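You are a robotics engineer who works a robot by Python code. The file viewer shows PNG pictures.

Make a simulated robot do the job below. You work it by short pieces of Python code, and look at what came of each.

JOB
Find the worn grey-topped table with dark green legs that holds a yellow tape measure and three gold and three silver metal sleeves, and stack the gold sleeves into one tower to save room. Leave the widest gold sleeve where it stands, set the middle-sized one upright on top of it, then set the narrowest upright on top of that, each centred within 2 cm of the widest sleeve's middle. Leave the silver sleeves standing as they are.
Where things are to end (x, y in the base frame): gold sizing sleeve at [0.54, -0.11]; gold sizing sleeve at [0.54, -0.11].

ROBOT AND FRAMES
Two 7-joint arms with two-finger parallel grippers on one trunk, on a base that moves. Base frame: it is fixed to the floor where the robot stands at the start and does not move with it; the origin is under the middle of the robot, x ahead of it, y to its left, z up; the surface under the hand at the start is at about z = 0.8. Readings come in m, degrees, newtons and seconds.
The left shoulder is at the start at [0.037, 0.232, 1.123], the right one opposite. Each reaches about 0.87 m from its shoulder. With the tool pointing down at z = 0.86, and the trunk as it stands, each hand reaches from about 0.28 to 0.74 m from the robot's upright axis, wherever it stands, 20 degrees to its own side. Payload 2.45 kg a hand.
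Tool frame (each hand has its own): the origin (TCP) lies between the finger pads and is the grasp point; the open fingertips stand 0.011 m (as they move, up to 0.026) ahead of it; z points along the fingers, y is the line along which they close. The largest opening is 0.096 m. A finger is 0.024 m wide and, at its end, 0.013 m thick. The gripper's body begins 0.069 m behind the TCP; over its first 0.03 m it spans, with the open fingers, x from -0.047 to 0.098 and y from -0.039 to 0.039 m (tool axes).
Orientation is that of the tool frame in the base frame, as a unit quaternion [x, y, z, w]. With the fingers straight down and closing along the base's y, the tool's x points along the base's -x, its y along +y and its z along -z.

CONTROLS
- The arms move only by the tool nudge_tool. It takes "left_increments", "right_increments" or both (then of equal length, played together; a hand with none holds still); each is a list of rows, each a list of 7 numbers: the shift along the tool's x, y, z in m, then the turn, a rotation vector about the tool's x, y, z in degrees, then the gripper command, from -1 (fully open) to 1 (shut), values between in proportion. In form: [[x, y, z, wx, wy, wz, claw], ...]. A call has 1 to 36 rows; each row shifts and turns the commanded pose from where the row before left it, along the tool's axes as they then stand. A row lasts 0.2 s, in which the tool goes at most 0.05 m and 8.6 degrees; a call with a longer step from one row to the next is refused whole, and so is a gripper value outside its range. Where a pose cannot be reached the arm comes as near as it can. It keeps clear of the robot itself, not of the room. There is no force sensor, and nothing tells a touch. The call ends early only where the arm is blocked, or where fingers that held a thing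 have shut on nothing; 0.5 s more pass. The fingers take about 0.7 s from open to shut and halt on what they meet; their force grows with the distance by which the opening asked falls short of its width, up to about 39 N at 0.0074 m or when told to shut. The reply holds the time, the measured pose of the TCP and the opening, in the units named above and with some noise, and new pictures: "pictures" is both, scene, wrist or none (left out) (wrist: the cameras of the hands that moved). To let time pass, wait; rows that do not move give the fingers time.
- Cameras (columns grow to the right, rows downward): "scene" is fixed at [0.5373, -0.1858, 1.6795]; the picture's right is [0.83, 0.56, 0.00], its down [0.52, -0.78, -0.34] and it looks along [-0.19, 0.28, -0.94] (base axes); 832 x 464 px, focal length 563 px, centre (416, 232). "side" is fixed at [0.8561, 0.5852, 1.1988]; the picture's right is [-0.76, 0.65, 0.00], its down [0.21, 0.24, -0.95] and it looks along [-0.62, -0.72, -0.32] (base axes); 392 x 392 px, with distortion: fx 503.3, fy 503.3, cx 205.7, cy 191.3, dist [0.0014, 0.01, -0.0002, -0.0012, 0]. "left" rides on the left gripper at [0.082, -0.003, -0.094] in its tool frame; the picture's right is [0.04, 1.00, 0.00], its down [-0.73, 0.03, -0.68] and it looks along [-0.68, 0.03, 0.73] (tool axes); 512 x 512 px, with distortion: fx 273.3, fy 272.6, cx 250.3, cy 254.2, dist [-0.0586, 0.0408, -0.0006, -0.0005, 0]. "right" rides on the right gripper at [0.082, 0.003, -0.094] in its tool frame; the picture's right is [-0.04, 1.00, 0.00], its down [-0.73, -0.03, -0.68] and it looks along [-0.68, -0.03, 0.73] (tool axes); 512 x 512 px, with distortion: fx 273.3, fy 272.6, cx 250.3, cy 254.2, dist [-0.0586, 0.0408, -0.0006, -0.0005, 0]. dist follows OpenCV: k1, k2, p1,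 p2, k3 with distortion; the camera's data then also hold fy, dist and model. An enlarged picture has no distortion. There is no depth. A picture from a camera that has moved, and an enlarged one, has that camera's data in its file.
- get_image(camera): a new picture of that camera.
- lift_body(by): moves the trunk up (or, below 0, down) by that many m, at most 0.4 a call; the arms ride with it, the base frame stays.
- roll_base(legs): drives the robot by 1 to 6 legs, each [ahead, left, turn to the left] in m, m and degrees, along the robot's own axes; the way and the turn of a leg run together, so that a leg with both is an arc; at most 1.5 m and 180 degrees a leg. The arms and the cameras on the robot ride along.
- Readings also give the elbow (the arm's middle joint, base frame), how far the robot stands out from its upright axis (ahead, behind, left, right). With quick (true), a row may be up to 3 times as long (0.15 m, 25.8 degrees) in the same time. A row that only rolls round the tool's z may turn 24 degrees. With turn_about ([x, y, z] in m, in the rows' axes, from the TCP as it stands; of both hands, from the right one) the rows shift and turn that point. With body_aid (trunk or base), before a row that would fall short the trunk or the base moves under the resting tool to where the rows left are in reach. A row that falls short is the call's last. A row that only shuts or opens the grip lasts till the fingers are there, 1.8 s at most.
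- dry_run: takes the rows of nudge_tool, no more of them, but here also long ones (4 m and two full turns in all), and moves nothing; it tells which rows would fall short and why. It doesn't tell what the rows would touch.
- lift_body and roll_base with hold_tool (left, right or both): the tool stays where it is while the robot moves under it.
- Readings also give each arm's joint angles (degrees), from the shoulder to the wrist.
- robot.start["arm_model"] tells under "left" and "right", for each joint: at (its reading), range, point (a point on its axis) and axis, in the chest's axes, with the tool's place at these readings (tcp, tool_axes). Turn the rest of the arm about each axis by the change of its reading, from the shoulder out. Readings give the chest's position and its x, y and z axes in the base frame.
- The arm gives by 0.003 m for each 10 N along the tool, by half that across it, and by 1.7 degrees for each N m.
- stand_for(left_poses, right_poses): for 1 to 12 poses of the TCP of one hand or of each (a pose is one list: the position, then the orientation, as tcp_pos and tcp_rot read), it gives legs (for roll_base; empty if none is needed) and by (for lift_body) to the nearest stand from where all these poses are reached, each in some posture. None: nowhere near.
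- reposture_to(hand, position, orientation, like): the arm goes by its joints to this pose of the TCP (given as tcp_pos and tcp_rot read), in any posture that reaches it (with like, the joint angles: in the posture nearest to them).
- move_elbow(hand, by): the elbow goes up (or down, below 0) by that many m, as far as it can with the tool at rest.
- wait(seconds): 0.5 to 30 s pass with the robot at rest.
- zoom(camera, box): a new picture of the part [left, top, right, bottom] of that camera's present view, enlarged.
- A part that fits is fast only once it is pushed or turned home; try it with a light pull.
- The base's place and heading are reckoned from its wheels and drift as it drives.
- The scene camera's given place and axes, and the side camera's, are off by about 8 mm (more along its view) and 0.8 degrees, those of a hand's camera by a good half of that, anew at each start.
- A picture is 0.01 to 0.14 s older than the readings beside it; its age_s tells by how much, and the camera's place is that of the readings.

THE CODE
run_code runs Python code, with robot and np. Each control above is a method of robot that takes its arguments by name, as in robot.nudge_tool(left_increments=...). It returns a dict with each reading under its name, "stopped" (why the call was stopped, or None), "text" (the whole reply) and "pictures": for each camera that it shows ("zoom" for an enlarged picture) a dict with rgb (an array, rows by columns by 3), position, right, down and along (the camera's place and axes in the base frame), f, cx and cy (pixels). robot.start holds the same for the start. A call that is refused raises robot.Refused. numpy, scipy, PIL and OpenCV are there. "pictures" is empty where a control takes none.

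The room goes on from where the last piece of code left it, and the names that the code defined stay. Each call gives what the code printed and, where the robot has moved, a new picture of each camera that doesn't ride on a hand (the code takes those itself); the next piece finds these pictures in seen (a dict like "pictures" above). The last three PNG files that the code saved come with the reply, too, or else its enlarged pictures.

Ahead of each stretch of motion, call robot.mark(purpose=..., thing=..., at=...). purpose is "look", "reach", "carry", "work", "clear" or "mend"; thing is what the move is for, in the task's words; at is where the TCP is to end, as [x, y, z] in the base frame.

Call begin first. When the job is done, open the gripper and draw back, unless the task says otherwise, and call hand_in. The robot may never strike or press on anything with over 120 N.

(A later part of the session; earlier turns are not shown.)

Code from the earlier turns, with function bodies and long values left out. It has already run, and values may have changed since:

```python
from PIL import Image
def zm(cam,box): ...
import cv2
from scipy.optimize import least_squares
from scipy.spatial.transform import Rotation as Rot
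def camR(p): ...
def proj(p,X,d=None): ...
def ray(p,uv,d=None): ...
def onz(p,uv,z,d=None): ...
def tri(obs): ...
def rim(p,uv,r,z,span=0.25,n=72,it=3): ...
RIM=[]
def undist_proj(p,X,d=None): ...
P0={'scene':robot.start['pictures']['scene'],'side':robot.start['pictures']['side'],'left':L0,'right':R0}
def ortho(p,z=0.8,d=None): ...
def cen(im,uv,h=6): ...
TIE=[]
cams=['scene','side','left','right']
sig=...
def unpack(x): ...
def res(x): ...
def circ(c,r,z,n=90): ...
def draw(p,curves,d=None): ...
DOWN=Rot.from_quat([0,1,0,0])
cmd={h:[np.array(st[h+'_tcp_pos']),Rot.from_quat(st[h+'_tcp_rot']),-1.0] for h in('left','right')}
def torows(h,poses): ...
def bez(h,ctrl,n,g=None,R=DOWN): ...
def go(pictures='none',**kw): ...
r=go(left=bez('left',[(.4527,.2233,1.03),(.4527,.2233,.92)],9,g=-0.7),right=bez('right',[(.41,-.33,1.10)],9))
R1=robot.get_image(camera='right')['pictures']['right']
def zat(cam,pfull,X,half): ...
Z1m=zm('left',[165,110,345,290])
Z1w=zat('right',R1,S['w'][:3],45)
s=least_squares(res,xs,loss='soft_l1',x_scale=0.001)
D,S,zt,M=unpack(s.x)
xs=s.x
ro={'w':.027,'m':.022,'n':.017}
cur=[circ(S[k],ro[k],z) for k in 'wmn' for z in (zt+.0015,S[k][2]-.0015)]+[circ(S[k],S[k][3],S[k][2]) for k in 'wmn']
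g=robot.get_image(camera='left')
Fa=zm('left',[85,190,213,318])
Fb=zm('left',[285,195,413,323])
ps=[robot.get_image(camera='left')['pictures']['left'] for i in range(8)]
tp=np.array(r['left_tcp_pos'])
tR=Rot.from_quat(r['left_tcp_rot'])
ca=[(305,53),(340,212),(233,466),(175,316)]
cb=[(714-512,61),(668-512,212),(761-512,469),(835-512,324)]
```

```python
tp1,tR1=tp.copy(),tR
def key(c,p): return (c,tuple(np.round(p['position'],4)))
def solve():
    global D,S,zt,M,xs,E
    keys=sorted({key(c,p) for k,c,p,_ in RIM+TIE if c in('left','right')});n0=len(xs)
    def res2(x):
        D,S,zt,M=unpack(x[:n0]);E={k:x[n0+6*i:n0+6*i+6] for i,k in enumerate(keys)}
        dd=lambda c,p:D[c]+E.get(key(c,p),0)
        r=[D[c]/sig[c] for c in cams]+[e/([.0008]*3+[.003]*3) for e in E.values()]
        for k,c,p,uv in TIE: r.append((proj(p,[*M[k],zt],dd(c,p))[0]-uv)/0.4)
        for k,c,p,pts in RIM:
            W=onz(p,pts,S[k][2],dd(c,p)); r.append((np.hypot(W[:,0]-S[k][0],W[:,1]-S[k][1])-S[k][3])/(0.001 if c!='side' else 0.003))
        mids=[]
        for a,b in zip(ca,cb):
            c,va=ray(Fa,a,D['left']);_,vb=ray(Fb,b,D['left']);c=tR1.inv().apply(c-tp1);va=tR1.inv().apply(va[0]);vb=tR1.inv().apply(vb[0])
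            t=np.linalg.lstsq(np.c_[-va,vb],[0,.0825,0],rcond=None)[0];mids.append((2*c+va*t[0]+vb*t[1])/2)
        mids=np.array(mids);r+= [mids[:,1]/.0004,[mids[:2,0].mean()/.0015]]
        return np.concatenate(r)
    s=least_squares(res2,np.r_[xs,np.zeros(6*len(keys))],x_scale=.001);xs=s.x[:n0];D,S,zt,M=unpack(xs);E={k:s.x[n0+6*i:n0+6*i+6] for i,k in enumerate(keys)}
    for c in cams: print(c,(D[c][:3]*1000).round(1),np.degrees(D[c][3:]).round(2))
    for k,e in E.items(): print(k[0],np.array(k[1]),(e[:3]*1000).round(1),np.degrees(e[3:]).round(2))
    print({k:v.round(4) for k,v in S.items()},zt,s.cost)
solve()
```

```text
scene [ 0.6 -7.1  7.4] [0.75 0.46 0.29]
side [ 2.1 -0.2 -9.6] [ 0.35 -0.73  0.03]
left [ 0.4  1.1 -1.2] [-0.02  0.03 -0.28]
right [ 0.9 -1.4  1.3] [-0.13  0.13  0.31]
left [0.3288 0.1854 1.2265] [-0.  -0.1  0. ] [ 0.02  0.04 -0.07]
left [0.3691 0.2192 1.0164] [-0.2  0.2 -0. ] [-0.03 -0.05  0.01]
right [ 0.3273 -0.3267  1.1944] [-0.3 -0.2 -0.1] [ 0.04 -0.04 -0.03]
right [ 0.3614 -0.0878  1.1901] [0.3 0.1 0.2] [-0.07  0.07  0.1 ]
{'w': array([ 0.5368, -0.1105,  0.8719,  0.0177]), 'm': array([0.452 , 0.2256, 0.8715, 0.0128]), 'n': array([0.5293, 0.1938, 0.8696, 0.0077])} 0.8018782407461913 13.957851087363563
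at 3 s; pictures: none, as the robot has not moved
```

```python
def sync(r,h='left'): cmd[h][0]=np.array(r[h+'_tcp_pos'])
sync(r)
robot.mark(purpose='reach',thing='middle-sized gold sleeve',at=[.452,.2256,.848])
ps=bez('left',[(.452,.2256,.89),(.452,.2256,.848)],5)
ps+=[(ps[-1][0],DOWN,1.0)]
r=go(left=ps);rg=r
L2=robot.get_image(camera='left')['pictures']['left']
Z2=zm('left',[120,160,380,420])
Sd=zm('side',[190,250,330,390])
Image.fromarray(np.hstack([L2['rgb'],Z2['rgb'],cv2.resize(Sd['rgb'],(512,512))])).save('a.png')
```

```text
time_s: 5.8
left_tcp_pos: [0.4514, 0.2254, 0.8453]
left_tcp_rot: [0.001, 1.0, 0.001, -0.001]
left_width: 0.0407
left_joint angles: [89.7, 52.5, -95.5, 112.9, -96.7, 82.4, -119.2]
left_elbow: [0.268, 0.4882, 1.1012]
right_tcp_pos: [0.4094, -0.3302, 1.099]
right_tcp_rot: [0.001, 1.0, 0.0, -0.001]
right_width: 0.0961
right_joint angles: [114.8, 65.9, -81.7, 111.6, -71.8, 111.2, -130.3]
right_elbow: [0.1943, -0.5349, 1.1841]
left joints allow a turn about the tool's z of: [50.0, -290.0]
trunk travel left (down, up): [-0.291, 0.275]
robot x, y, heading: [0.0001, 0.0038, -0.1]
stands out: [0.503, 0.276, 0.555, 0.606]
chest position: [0.0225, -0.0003, 1.1237]
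chest axes: [[0.9962, 0.0, -0.0867], [0.0, 1.0, 0.0006], [0.0867, -0.0006, 0.9962]]
at 6 s; pictures: scene, side, a.png
```

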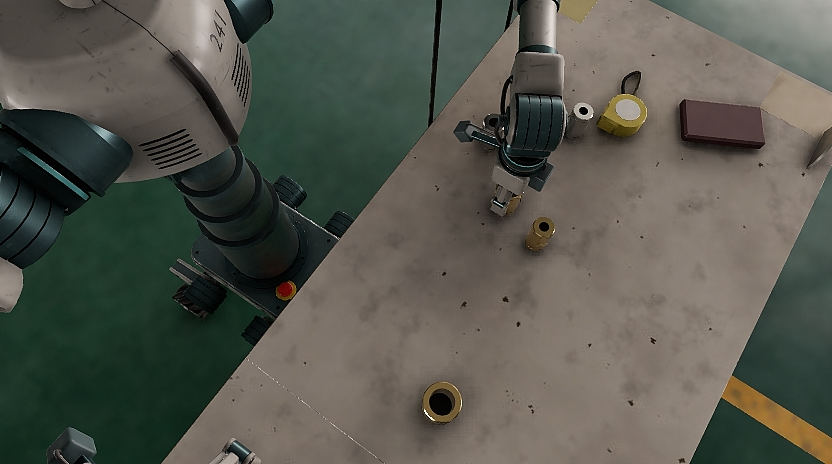

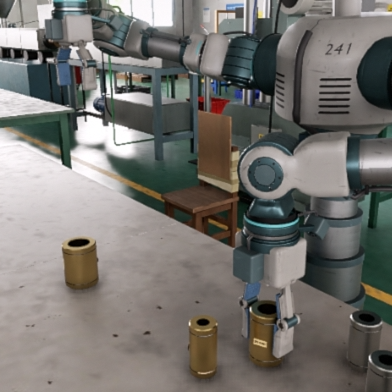

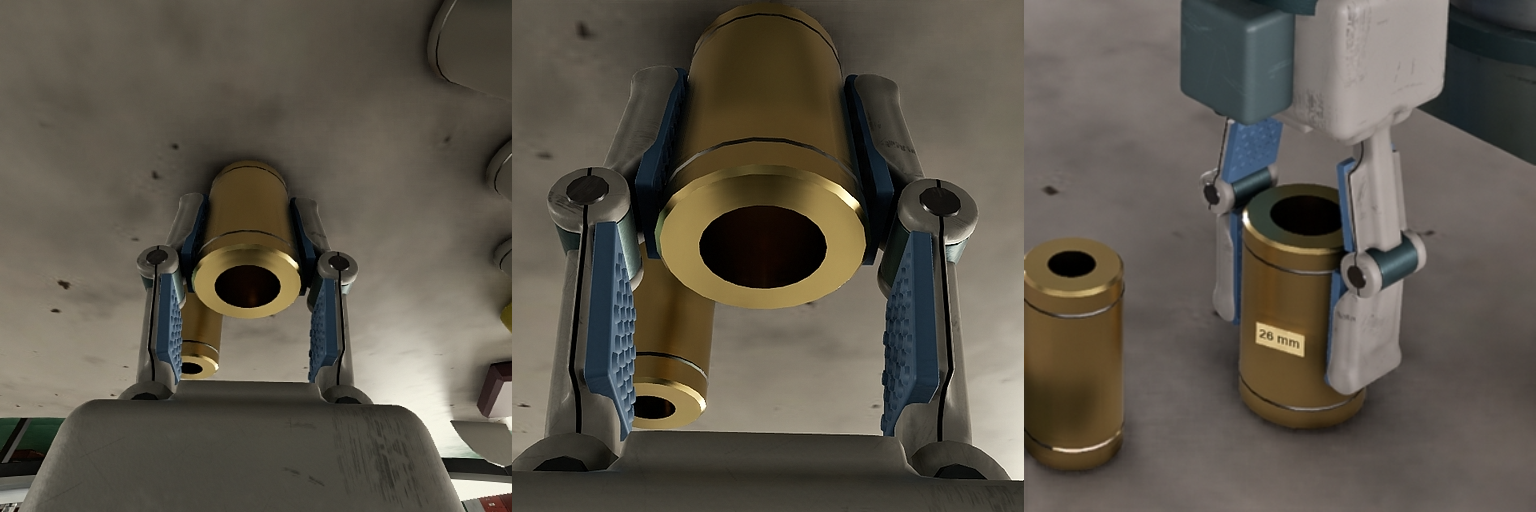

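```python
def fitrim(p,k,X,cam='left',span=0.3):
    uv=proj(p,X,D[cam])[0];pts,C,r_=rim(p,uv,S[k][3],X[2],span=span,it=4)
    def f(a):
        W=onz(p,pts,a[2],D[cam]);return np.hypot(W[:,0]-a[0],W[:,1]-a[1])-S[k][3]
    s=least_squares(f,X,x_scale=.001,gtol=1e-15);return s.x,len(pts),np.std(s.fun)
print(fitrim(Z2,'m',S['m'][:3]))
sync(r)
robot.mark(purpose='carry',thing='middle-sized gold sleeve',at=[.5365,-.1107,.9155])
ps=bez('left',[(.4514,.2254,1.0),(.46,.20,.99),(.5365,-.1107,1.01),(.5365,-.1107,.945)],15)
print(np.array([p[0] for p in ps]).round(3))
r=go(left=ps)
L3=robot.get_image(camera='left')['pictures']['left']
Z3=zm('left',[120,160,380,420]);Z3b=zm('left',[180,90,320,230])
Sd=zm('side',[20,165,150,295])
R3=robot.get_image(camera='right')['pictures']['right'];ZR=zat('right',R3,[.537,-.11,.9],60)
Image.fromarray(np.vstack([np.hstack([Z3['rgb'],Z3b['rgb']]),np.hstack([ZR['rgb'],cv2.resize(Sd['rgb'],(512,512))])])).save('a.png')
```

```text
(array([0.45066381, 0.22635005, 0.87174024]), 72, np.float64(4.772035620400612e-05))
[[ 0.451  0.225  0.85 ]
 [ 0.451  0.225  0.865]
 [ 0.452  0.224  0.889]
 [ 0.453  0.218  0.92 ]
 [ 0.458  0.2    0.953]
 [ 0.468  0.163  0.974]
 [ 0.479  0.119  0.985]
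 [ 0.491  0.073  0.989]
 [ 0.502  0.028  0.989]
 [ 0.513 -0.014  0.986]
 [ 0.522 -0.051  0.98 ]
 [ 0.529 -0.081  0.972]
 [ 0.534 -0.102  0.962]
 [ 0.536 -0.11   0.95 ]
 [ 0.536 -0.111  0.945]]
time_s: 8.0
left_tcp_pos: [0.484, 0.1161, 0.9874]
left_tcp_rot: [-0.001, 1.0, 0.0, -0.002]
left_width: 0.0407
left_joint angles: [102.6, 33.5, -87.9, 101.7, -82.3, 95.0, -111.2]
left_elbow: [0.335, 0.3943, 1.1656]
right_tcp_pos: [0.4091, -0.3293, 1.1]
right_tcp_rot: [0.001, 1.0, -0.001, -0.001]
right_width: 0.0961
right_joint angles: [114.8, 65.9, -81.6, 111.5, -71.7, 111.3, -130.3]
right_elbow: [0.1943, -0.5349, 1.1841]
left joints allow a turn about the tool's z of: [60.0, -300.0]
trunk travel left (down, up): [-0.292, 0.275]
robot x, y, heading: [0.0001, 0.0036, -0.1]
stands out: [0.534, 0.276, 0.463, 0.603]
chest position: [0.0228, 0.0019, 1.1226]
chest axes: [[0.9961, -0.0003, -0.0877], [0.0001, 1.0, -0.0014], [0.0878, 0.0014, 0.9961]]
stopped in row 9 (left hand): the arm was blocked; the commanded pose is now the measured one
at 8 s; pictures: scene, side, a.png
```

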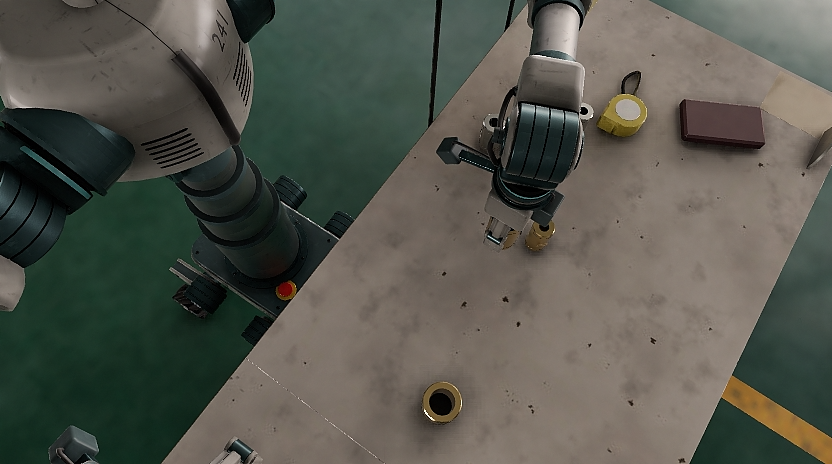

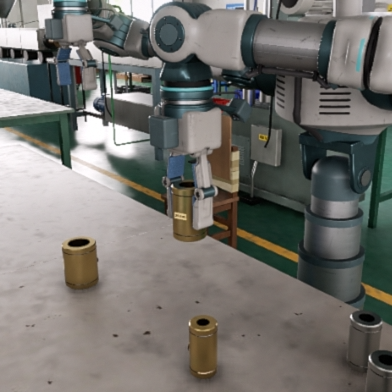

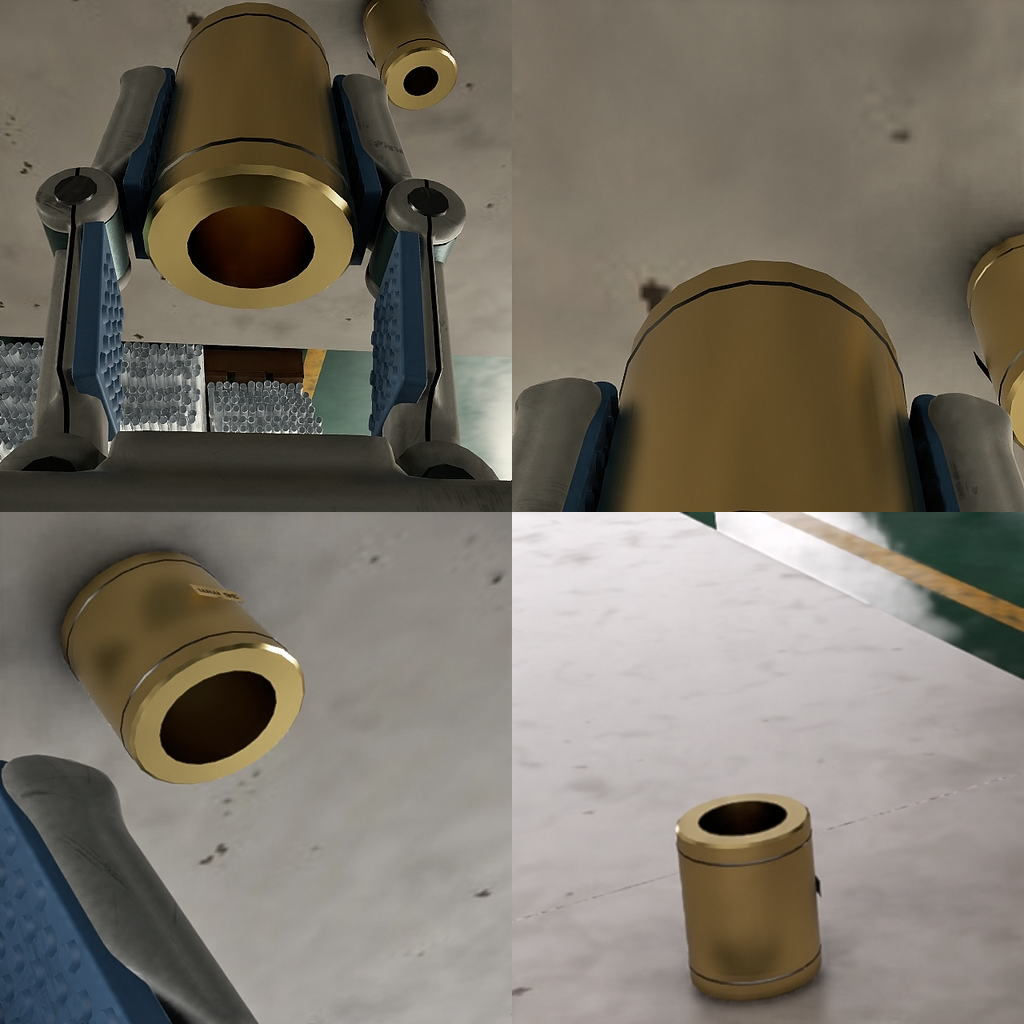

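```python
sync(r);cmd['left'][1]=Rot.from_quat(r['left_tcp_rot'])
print(robot.start['arm_model']['left'])
ps=bez('left',[(.5365,-.1107,1.0),(.5365,-.1107,.945)],14)
print(robot.dry_run(left_increments=torows('left',ps))['text'])
a=zm('scene',[150,0,620,262]);b=zm('side',[130,0,392,262])
Image.fromarray(a['rgb']).save('a.png');Image.fromarray(cv2.resize(b['rgb'],(784,784))).save('b.png')
Image.fromarray(np.hstack([L3['rgb'],R3['rgb']])).save('c.png')
```

```text
{'at': [108.41, 43.68, -68.11, 109.59, -68.67, 115.17, -107.35], 'range': [[-66.0, 170.0], [-23.0, 147.0], [-147.0, 147.0], [2.0, 144.0], [-164.0, 164.0], [-115.0, 115.0], [-172.0, 172.0]], 'point': [[0.015, 0.1607, 0.001], [0.015, 0.2317, 0.0011], [0.0855, 0.3028, 0.025], [0.2649, 0.4482, 0.0976], [0.3129, 0.3736, 0.1554], [0.3624, 0.1875, 0.2518], [0.3674, 0.1875, 0.1971]], 'axis': [[0.0001, -1.0, -0.0006], [-0.32, -0.0006, 0.9474], [-0.6851, -0.6905, -0.2318], [0.5409, -0.2691, -0.7969], [-0.23, 0.864, -0.4478], [0.9504, 0.2984, 0.0878], [-0.0918, -0.0006, 0.9958]], 'slides': [False, False, False, False, False, False, False], 'tcp': [0.3814, 0.1876, 0.0461], 'tool_axes': [[-0.9958, -0.0003, -0.0918], [-0.0004, 1.0, 0.0006], [0.0918, 0.0006, -0.9958]]}
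every row is in reach
at 8 s; pictures: scene, side, a.png, b.png, c.png
```

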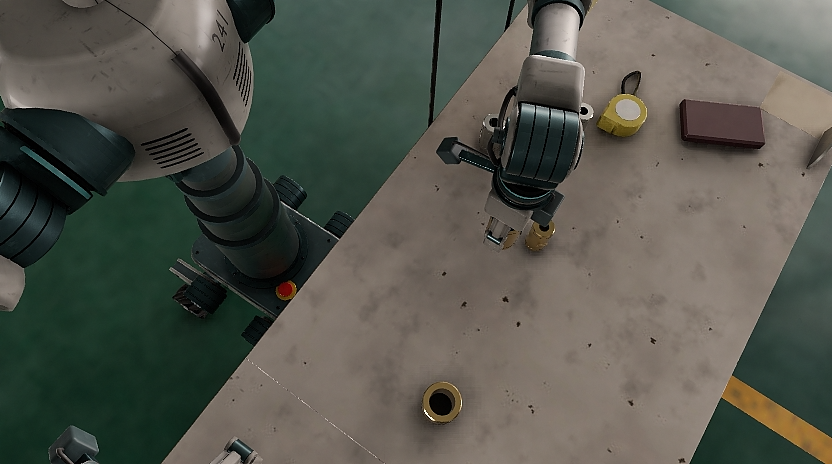

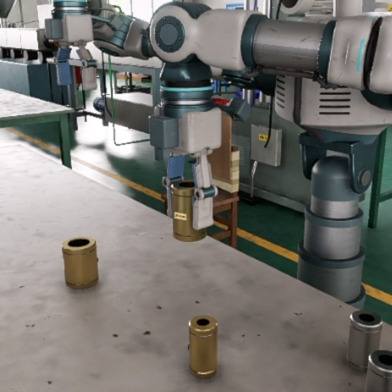

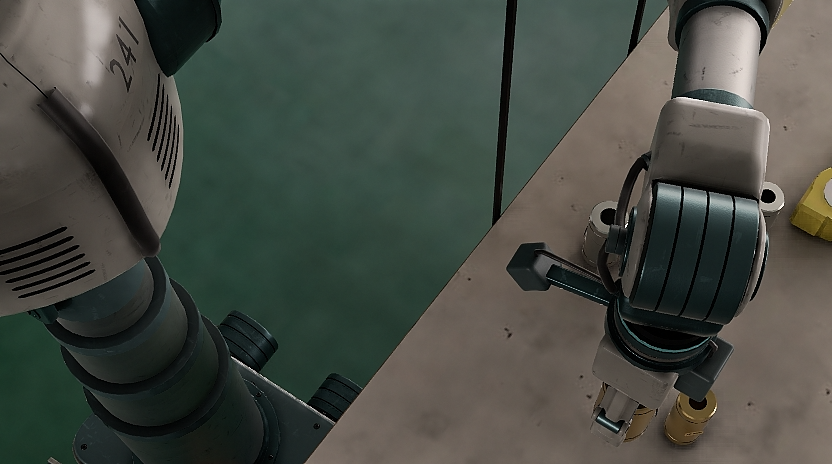

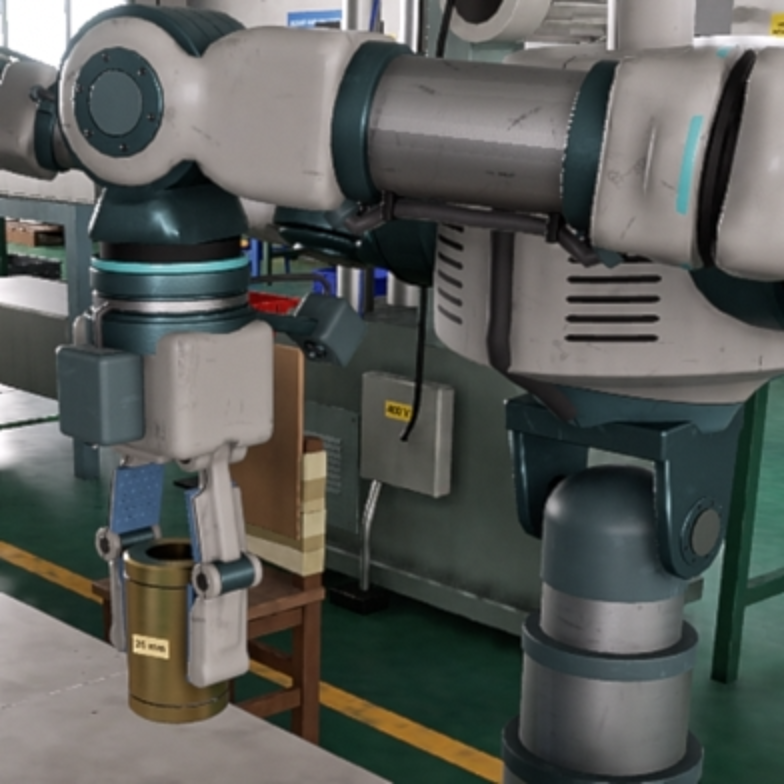

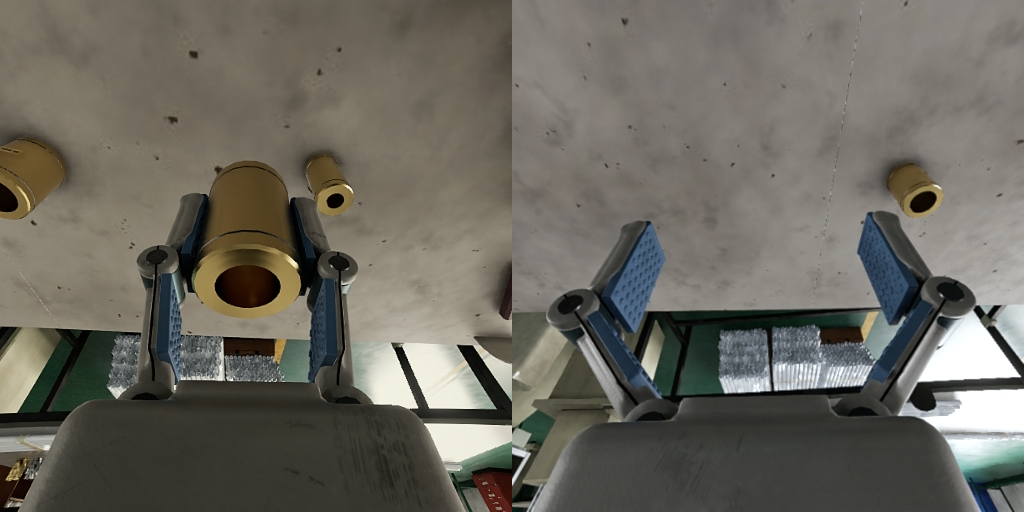

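```python
Zw=zm('left',[0,130,100,230]);Zn=zm('left',[285,140,375,230])
print(fitrim(Zn,'n',S['n'][:3],span=.5))
robot.mark(purpose='carry',thing='middle-sized gold sleeve',at=[.537,-.111,.9155])
ps=bez('left',[(.537,-.111,1.0),(.537,-.111,.945)],16)
r=go(left=ps)
L3=robot.get_image(camera='left')['pictures']['left']
Z3=zm('left',[120,160,380,420]);Z3b=zm('left',[180,70,320,210])
Sd=zm('side',[20,165,150,295])
R3=robot.get_image(camera='right')['pictures']['right'];ZR=zat('right',R3,[.537,-.11,.9],60)
Image.fromarray(np.vstack([np.hstack([Z3['rgb'],Z3b['rgb']]),np.hstack([ZR['rgb'],cv2.resize(Sd['rgb'],(512,512))])])).save('a.png')
```

```text
(array([0.52562294, 0.19204048, 0.87311413]), 72, np.float64(3.635491096417847e-05))
time_s: 10.2
left_tcp_pos: [0.4842, 0.1126, 0.9871]
left_tcp_rot: [-0.006, 1.0, -0.002, -0.003]
left_width: 0.0407
left_joint angles: [102.5, 32.3, -87.6, 100.6, -82.2, 95.3, -110.6]
left_elbow: [0.3402, 0.3907, 1.1647]
right_tcp_pos: [0.4095, -0.3276, 1.1003]
right_tcp_rot: [0.001, 1.0, -0.001, 0.0]
right_width: 0.0961
right_joint angles: [114.7, 66.3, -81.6, 111.2, -72.0, 111.3, -131.0]
right_elbow: [0.194, -0.5333, 1.1837]
left joints allow a turn about the tool's z of: [60.0, -300.0]
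trunk travel left (down, up): [-0.291, 0.275]
robot x, y, heading: [-0.0005, -0.0018, 0.2]
stands out: [0.536, 0.276, 0.46, 0.601]
chest position: [0.0206, 0.0057, 1.1243]
chest axes: [[0.9962, 0.0001, -0.0867], [-0.0005, 1.0, -0.0043], [0.0867, 0.0043, 0.9962]]
stopped in row 5 (left hand): the arm was blocked; the commanded pose is now the measured one
at 10 s; pictures: scene, side, a.png
```

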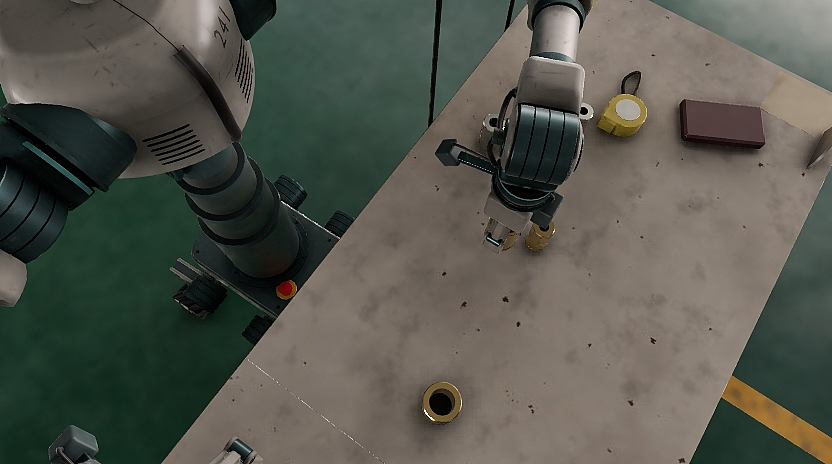

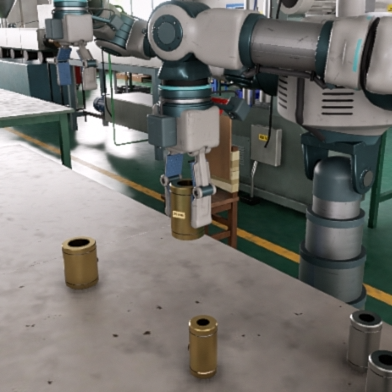

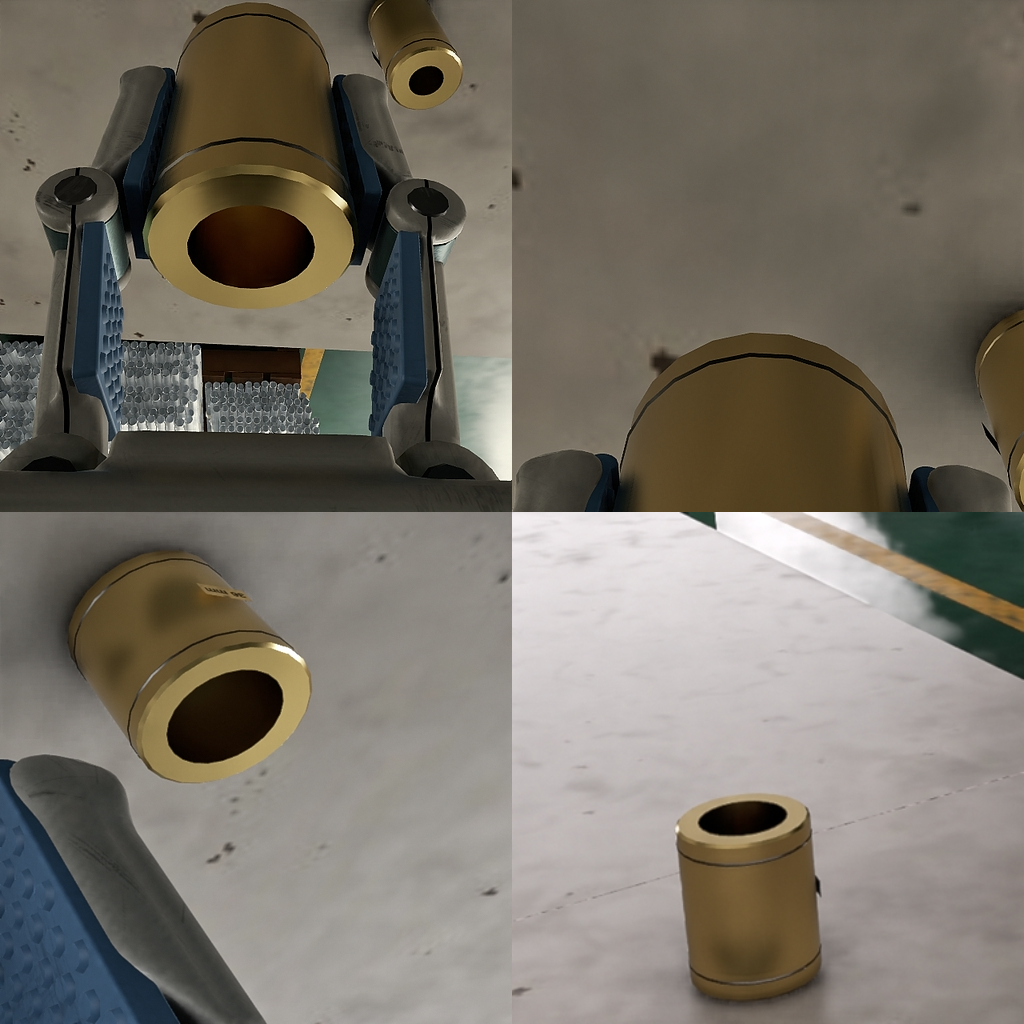

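```python
sync(r);cmd['left'][1]=Rot.from_quat(r['left_tcp_rot'])
a=zm('scene',[340,0,590,140]);b=zm('side',[262,230,392,360]);c=zm('side',[262,110,392,240]);d=zm('side',[262,0,392,130]);e=zm('side',[130,0,260,130])
gam=lambda im,g=0.6:(255*(im/255.)**g).astype(np.uint8)
Image.fromarray(gam(cv2.resize(a['rgb'],None,fx=1.5,fy=1.5))).save('a.png')
Image.fromarray(gam(cv2.resize(np.vstack([np.hstack([e['rgb'],d['rgb']]),np.hstack([b['rgb'],c['rgb']])]),None,fx=1.5,fy=1.5),.75)).save('b.png')
for uv in [(431,125),(439,0),(507,28),(513,0)]:
    print(uv,[onz(P0['scene'],uv,z,D['scene'])[0].round(3) for z in (0,.4,.8,1.1)])
```

```text
(431, 125) [array([0.022, 0.71 , 0.   ]), array([0.144, 0.498, 0.4  ]), array([0.266, 0.286, 0.8  ]), array([0.357, 0.127, 1.1  ])]
(439, 0) [array([-0.247,  1.181,  0.   ]), array([-0.061,  0.857,  0.4  ]), array([0.126, 0.532, 0.8  ]), array([0.265, 0.289, 1.1  ])]
(507, 28) [array([0.032, 1.21 , 0.   ]), array([0.152, 0.879, 0.4  ]), array([0.271, 0.547, 0.8  ]), array([0.361, 0.299, 1.1  ])]
(513, 0) [array([-0.014,  1.336,  0.   ]), array([0.116, 0.974, 0.4  ]), array([0.247, 0.613, 0.8  ]), array([0.345, 0.342, 1.1  ])]
at 10 s; pictures: a.png, b.png
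```

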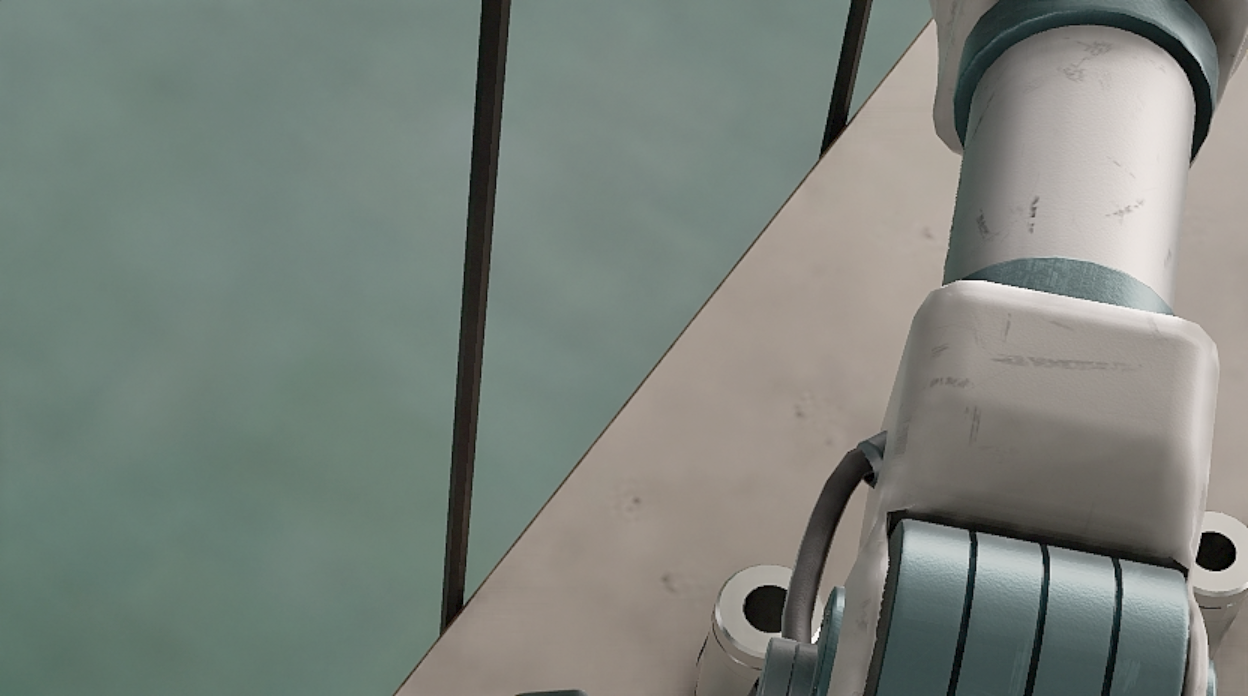

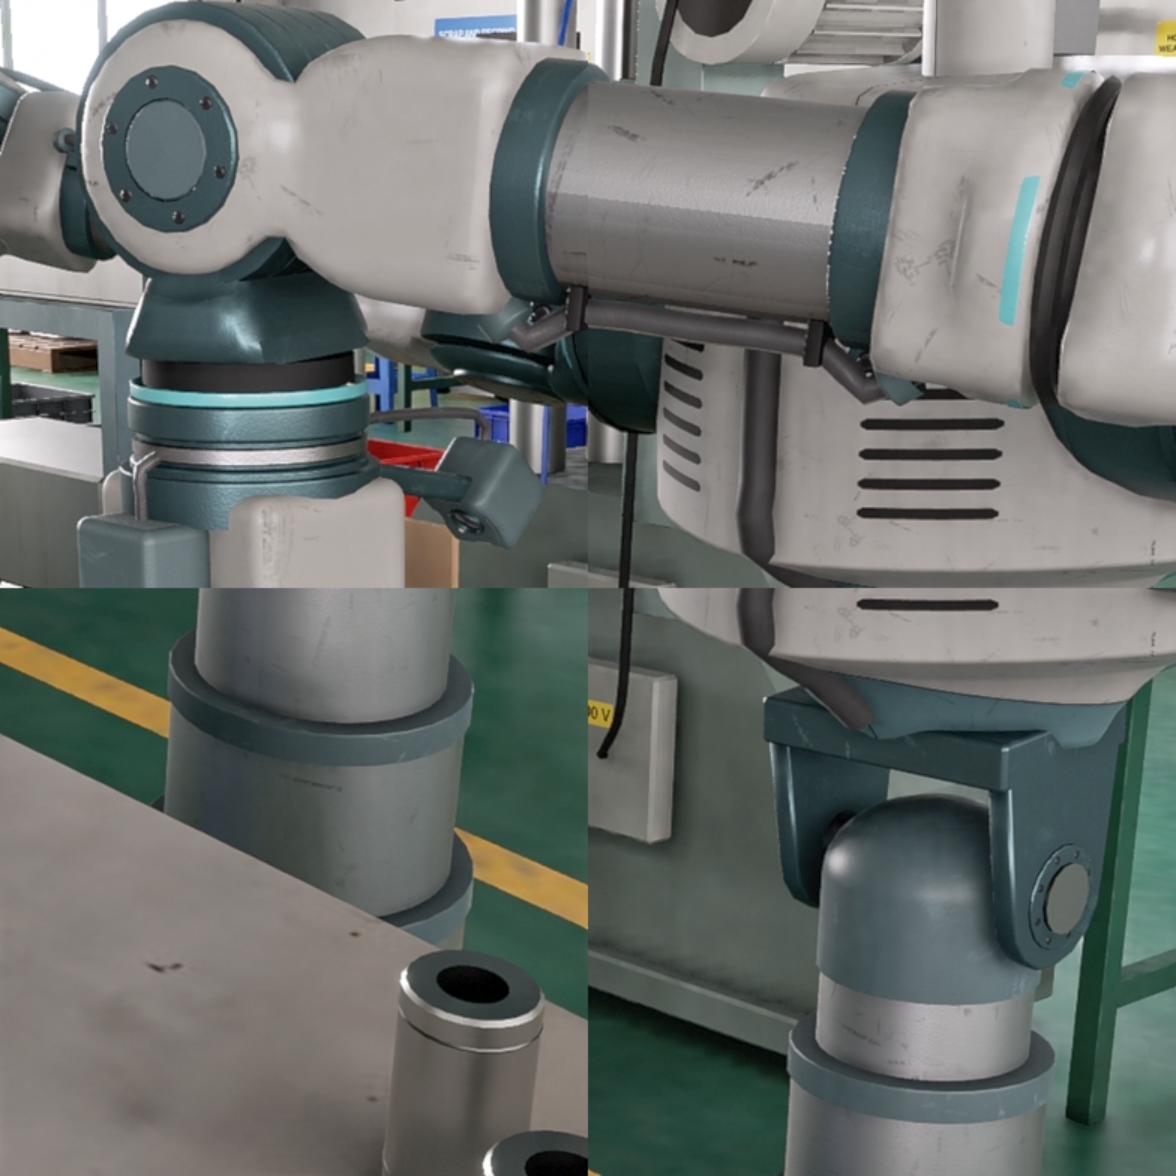

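```python
sync(r,'right')
Rr=Rot.from_quat(r['right_tcp_rot']);pr=np.array(r['right_tcp_pos'])
camT=Rr.inv().apply(R3['position']-pr);camA=Rr.inv().as_matrix()@camR(R3)
def vcam(p,R):
    A=R.as_matrix()@camA;q=dict(R3);q.update(position=p+R.apply(camT),right=A[:,0],down=A[:,1],along=A[:,2]);return q
pts=np.array([(.34,.39,1.165),(.26,.3,1.12),(.26,.3,.8),(.09,.6,.6),(.484,.11,1.2),(.26,.3,1.4),(.1,.27,1.13)])
for yaw,roll,pitch in[(30,60,0),(40,60,0),(40,70,0),(50,60,0),(50,45,0),(60,45,-10)]:
    R=Rot.from_euler('z',yaw,degrees=True)*Rot.from_euler('x',roll,degrees=True)*Rot.from_euler('y',pitch,degrees=True)*DOWN
    p=np.array([.50,-.36,1.22])+R.apply([0,0,.206])
    print(yaw,roll,pitch,p.round(3),undist_proj(vcam(p,R),pts).round().astype(int).tolist())
    print(robot.dry_run(right_increments=torows('right',bez('right',[p],16,R=R)))['text'])
```

```text
30 60 0 [ 0.411 -0.206  1.117] [[394, 190], [385, 142], [245, 121], [246, 87], [387, 284], [583, 166], [424, 39]]
every row is in reach
40 60 0 [ 0.385 -0.223  1.117] [[375, 244], [366, 201], [241, 172], [243, 141], [368, 333], [528, 239], [398, 122]]
every row is in reach
40 70 0 [ 0.376 -0.212  1.15 ] [[326, 235], [313, 195], [189, 177], [190, 146], [326, 321], [451, 216], [331, 118]]
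every row is in reach
50 60 0 [ 0.363 -0.245  1.117] [[357, 294], [350, 253], [234, 217], [237, 188], [350, 382], [493, 298], [378, 186]]
every row is in reach
50 45 0 [ 0.388 -0.266  1.074] [[424, 320], [425, 275], [304, 217], [309, 188], [406, 413], [638, 371], [475, 206]]
every row is in reach
60 45 -10 [ 0.394 -0.257  1.077] [[390, 316], [396, 273], [285, 206], [292, 178], [367, 402], [551, 365], [448, 212]]
right hand would fall short: row 14 (row 14: joint 6, 7 at its end (1 is at the shoulder); short by 0.002 m and 3.0 degrees; another posture of the arm reaches the last pose; with body_aid the robot looks for a place from which the rows are in reach)
at 10 s; pictures: scene, side
```

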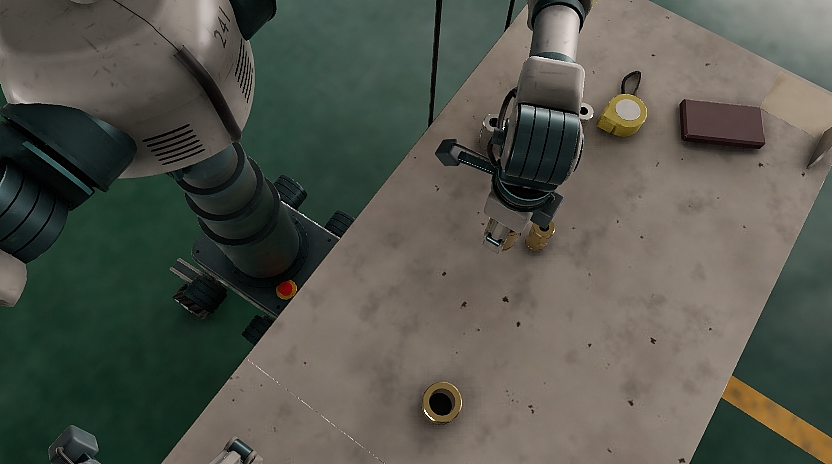

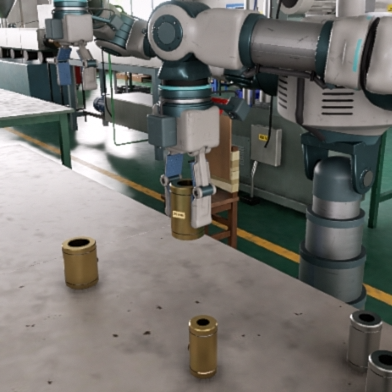

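```python
R=Rot.from_euler('z',30,degrees=True)*Rot.from_euler('x',68,degrees=True)*DOWN
p=np.array([.50,-.36,1.22])+R.apply([0,0,.206])
robot.mark(purpose='mend',thing='left arm blocked while carrying the middle-sized gold sleeve: ease back and see what is in the way',at=[.477,.143,.985])
r=go(left=bez('left',[(.477,.143,.985)],15),right=bez('right',[p],15,R=R))
R4=robot.get_image(camera='right')['pictures']['right'];Z4=zm('right',[220,10,460,250])
Image.fromarray(np.rot90(cv2.resize(R4['rgb'],(1024,1024)))).save('a.png');Image.fromarray(np.rot90(cv2.resize(Z4['rgb'],(1024,1024)))).save('b.png')
```

```text
time_s: 13.7
left_tcp_pos: [0.4788, 0.1414, 0.9862]
left_tcp_rot: [-0.001, 1.0, 0.003, 0.0]
left_width: 0.0407
left_joint angles: [102.3, 37.9, -87.3, 104.8, -82.7, 95.6, -112.5]
left_elbow: [0.3238, 0.4211, 1.1606]
right_tcp_pos: [0.4048, -0.1969, 1.1415]
right_tcp_rot: [-0.212, 0.8, 0.541, -0.147]
right_width: 0.0961
right_joint angles: [92.9, 60.3, -70.7, 96.4, -21.9, 91.1, -161.2]
right_elbow: [0.2332, -0.5154, 1.1245]
left joints allow a turn about the tool's z of: [60.0, -290.0]
right joints allow a turn about the tool's z of: [360.0, -40.0]
trunk travel left (down, up): [-0.291, 0.275]
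robot x, y, heading: [-0.0005, -0.0013, 0.3]
stands out: [0.563, 0.276, 0.484, 0.592]
chest position: [0.0222, 0.0012, 1.1227]
chest axes: [[0.9961, 0.001, -0.0881], [-0.0009, 1.0, 0.0009], [0.0881, -0.0008, 0.9961]]
at 14 s; pictures: scene, side, a.png, b.png
```

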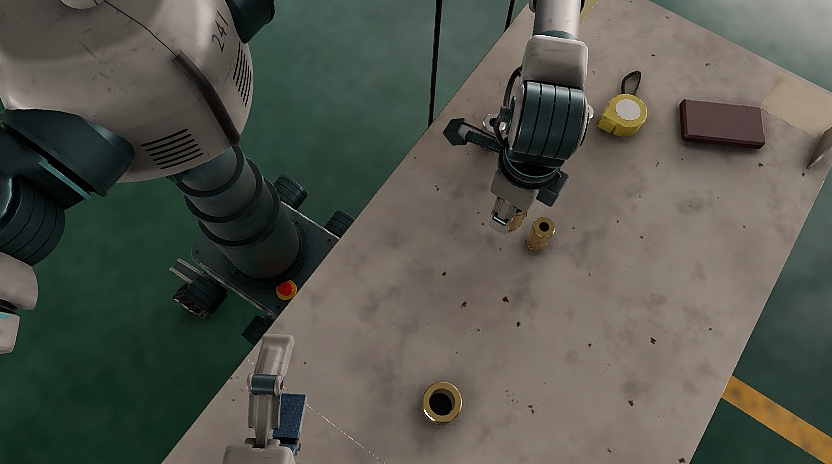

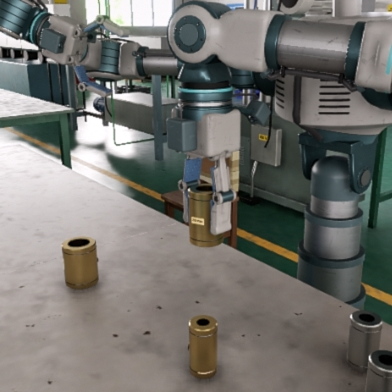

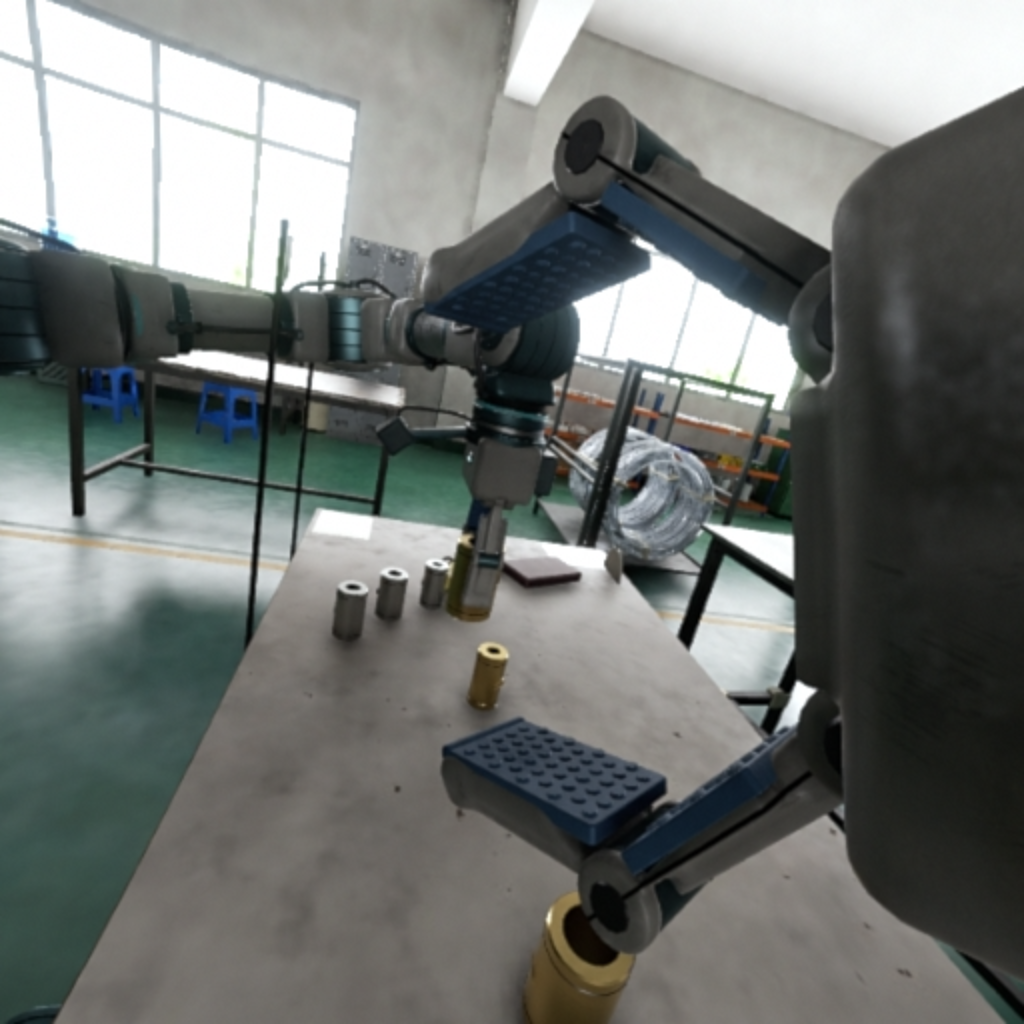

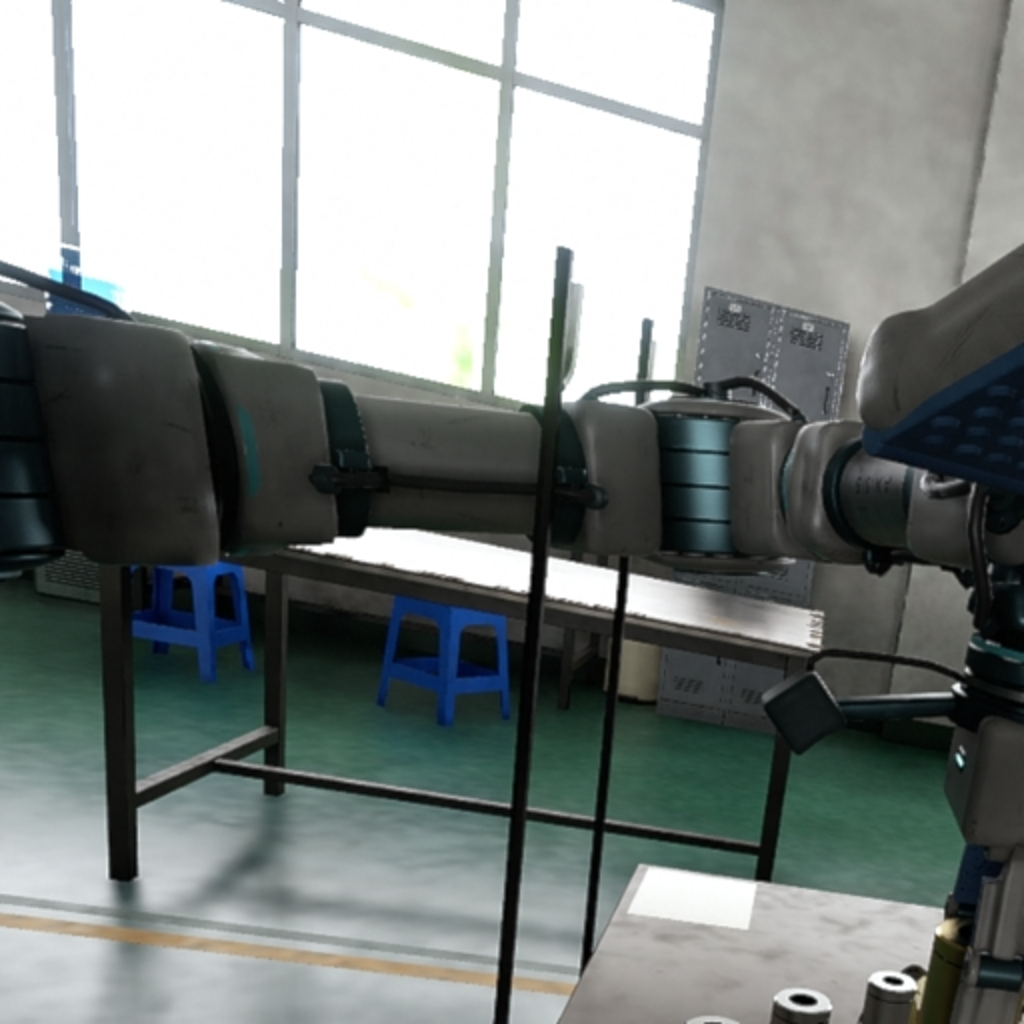

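```python
def unrot(x,y): return ((1023-y)/2-.25,x/2-.25)
def poleloc(uv_scene,uv_r):
    c1,v1=ray(P0['scene'],uv_scene,D['scene']);c2,v2=ray(Z4,uv_r,D['right'])
    t=np.linalg.solve(np.c_[v1[0,:2],-v2[0,:2]],(c2-c1)[:2]);return c2+v2[0]*t[1]
PA=poleloc((438.5,5),unrot(565,249));PB=poleloc((512,4),unrot(648,320))
print(PA,poleloc((431.5,120),unrot(503,1000)),PB,poleloc((508,24),unrot(589,940)))
def segd(P,a,b):
    P,a,b=[np.array(x)[:2] for x in(P,a,b)];t=np.clip((P-a)@(b-a)/((b-a)@(b-a)),0,1);return np.linalg.norm(P-a-t*(b-a))
SH=np.array([.037,.232,1.123])
for e in[(.3402,.3907),(.335,.3943),(.3238,.4211),(.2961,.4502),(.268,.4882)]: print(e,round(segd(PA,SH,e),3),round(segd(PB,SH,e),3))
def elbow(tcp,side=1):
    S_=SH*[1,side,1];W=np.array(tcp)+[0,0,.206];z=np.interp(tcp[2],[.845,.923,.987,1.132],[1.101,1.129,1.162,1.197])
    s=least_squares(lambda a:[np.linalg.norm(np.r_[a,z]-S_)-.3444,np.linalg.norm(np.r_[a,z]-W)-.318],[.3,.6*side]);return np.r_[s.x,z]
for t in[(.4788,.1414,.986),(.46,.145,.846),(.46,.145,.95),(.53,.22,.99),(.58,.31,1.0),(.61,.42,1.0)]:
    e=elbow(t);print(t,e.round(3),round(segd(PA,SH,e),3),round(segd(PB,SH,e),3))
for t in[(.46,.145,.846),(.529,.194,.846),(.537,-.11,.915)]: print(t,elbow(t,-1).round(3))
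a=zm('side',[0,0,230,230]);Image.fromarray(cv2.resize(a['rgb'],(900,900))).save('a.png')
b=zm('scene',[0,230,416,464]);Image.fromarray(gam(b['rgb'])).save('b.png')
```

```text
[0.26145308 0.29468151 1.24762414] [0.26162731 0.29370386 0.87837958] [0.26468315 0.56318208 1.24854351] [0.27038911 0.55027633 0.80815972]
(0.3402, 0.3907) 0.049 0.188
(0.335, 0.3943) 0.052 0.183
(0.3238, 0.4211) 0.071 0.154
(0.2961, 0.4502) 0.097 0.117
(0.268, 0.4882) 0.125 0.075
(0.4788, 0.1414, 0.986) [0.324 0.418 1.161] 0.069 0.157
(0.46, 0.145, 0.846) [0.32  0.426 1.101] 0.075 0.148
(0.46, 0.145, 0.95) [0.318 0.429 1.143] 0.078 0.144
(0.53, 0.22, 0.99) [0.306 0.443 1.163] 0.089 0.127
(0.58, 0.31, 1.0) [0.298 0.452 1.165] 0.097 0.116
(0.61, 0.42, 1.0) [0.297 0.454 1.165] 0.098 0.113
(0.46, 0.145, 0.846) [ 0.372 -0.157  1.101]
(0.529, 0.194, 0.846) [ 0.326 -0.046  1.101]
(0.537, -0.11, 0.915) [ 0.353 -0.369  1.126]
at 14 s; pictures: a.png, b.png
```

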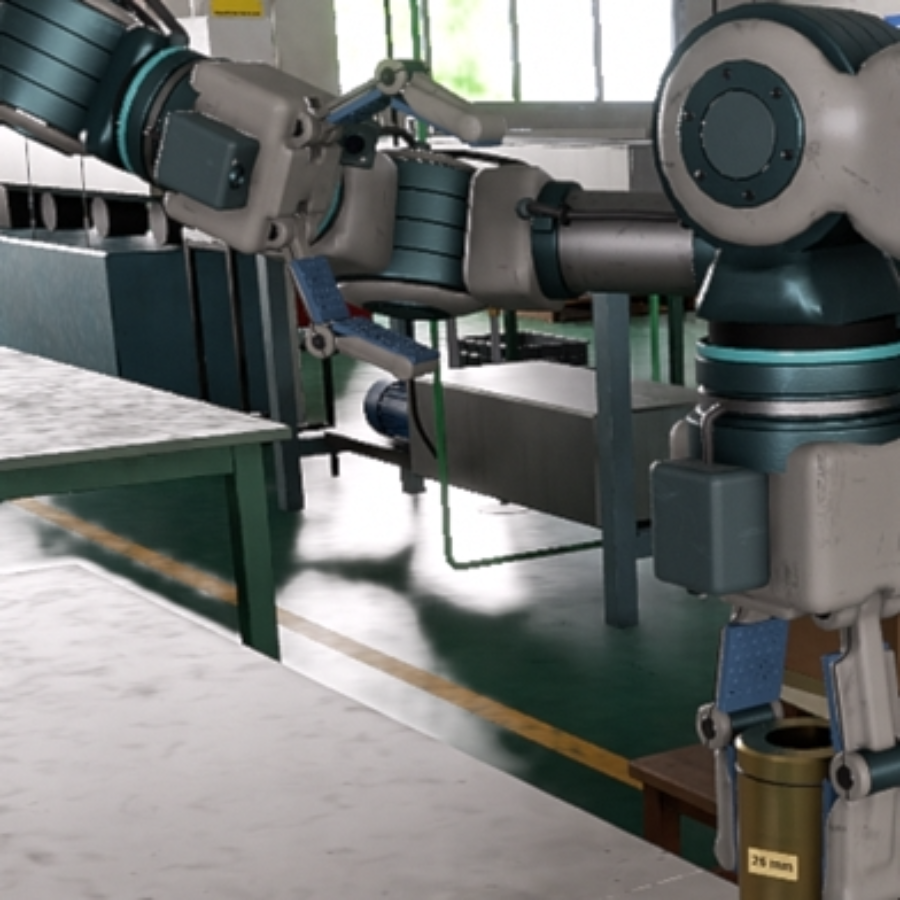

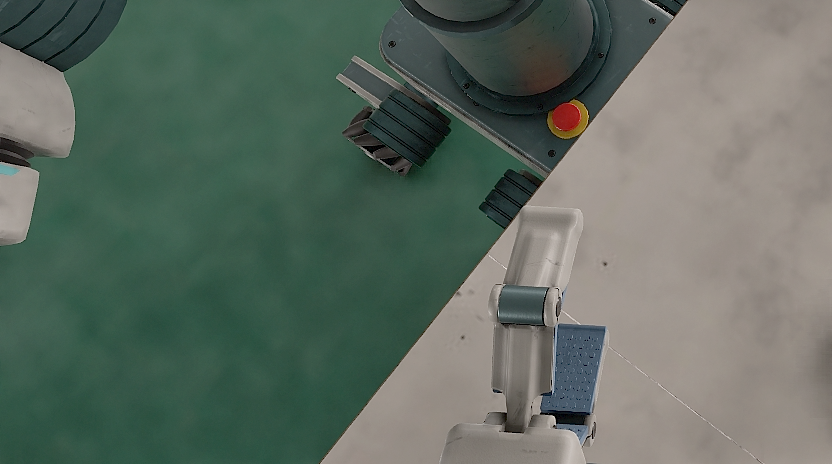

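```python
def ori(yaw,pitch=0): return Rot.from_euler('z',yaw,degrees=True)*Rot.from_euler('y',-pitch,degrees=True)*DOWN
print(ori(35,20).apply([0,0,1]))
for yaw,pit in[(30,0),(35,12),(35,20)]:
    Rm=ori(15);Rn=ori(yaw,pit);Rn2=ori(15,pit)
    way=[((.44,-.12,1.06),Rm),((.46,.145,.93),Rm),((.46,.145,.846),Rm),((.46,.145,.95),Rm),((.537,-.11,.95),Rm),((.537,-.11,.915),Rm),((.537,-.11,1.0),Rm),((.51,.18,.92),Rn),((.529,.194,.846),Rn),((.52,.18,1.0),Rn),((.537,-.11,1.02),Rn2),((.537,-.11,.985),Rn2),((.45,-.25,1.12),Rn2)]
    print(yaw,pit,robot.dry_run(right_increments=torows('right',[(w,R_,-1) for w,R_ in way]))['text'])
print(robot.dry_run(left_increments=torows('left',[(w,DOWN,1) for w in[(.46,.145,.846),(.46,.145,.95),(.53,.22,.99),(.58,.31,1.0),(.61,.42,1.0)]]))['text'])
```

```text
[ 0.2801665   0.19617469 -0.93969262]
30 0 right hand would fall short: row 2, 3, 4, 5, 8, 9, 10, 11 (row 2: the arm would meet the other arm; short by 0.085 m and 0.0 degrees; another posture of the arm reaches the last pose; with body_aid the robot looks for a place from which the rows are in reach)
35 12 right hand would fall short: row 2, 3, 4, 5, 8, 9, 10, 11 (row 2: the arm would meet the other arm; short by 0.085 m and 0.0 degrees; another posture of the arm reaches the last pose; with body_aid the robot looks for a place from which the rows are in reach)
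35 20 right hand would fall short: row 2, 3, 4, 5, 8, 9, 10, 11 (row 2: the arm would meet the other arm; short by 0.085 m and 0.0 degrees; another posture of the arm reaches the last pose; with body_aid the robot looks for a place from which the rows are in reach)
every row is in reach
at 14 s; pictures: scene, side
```

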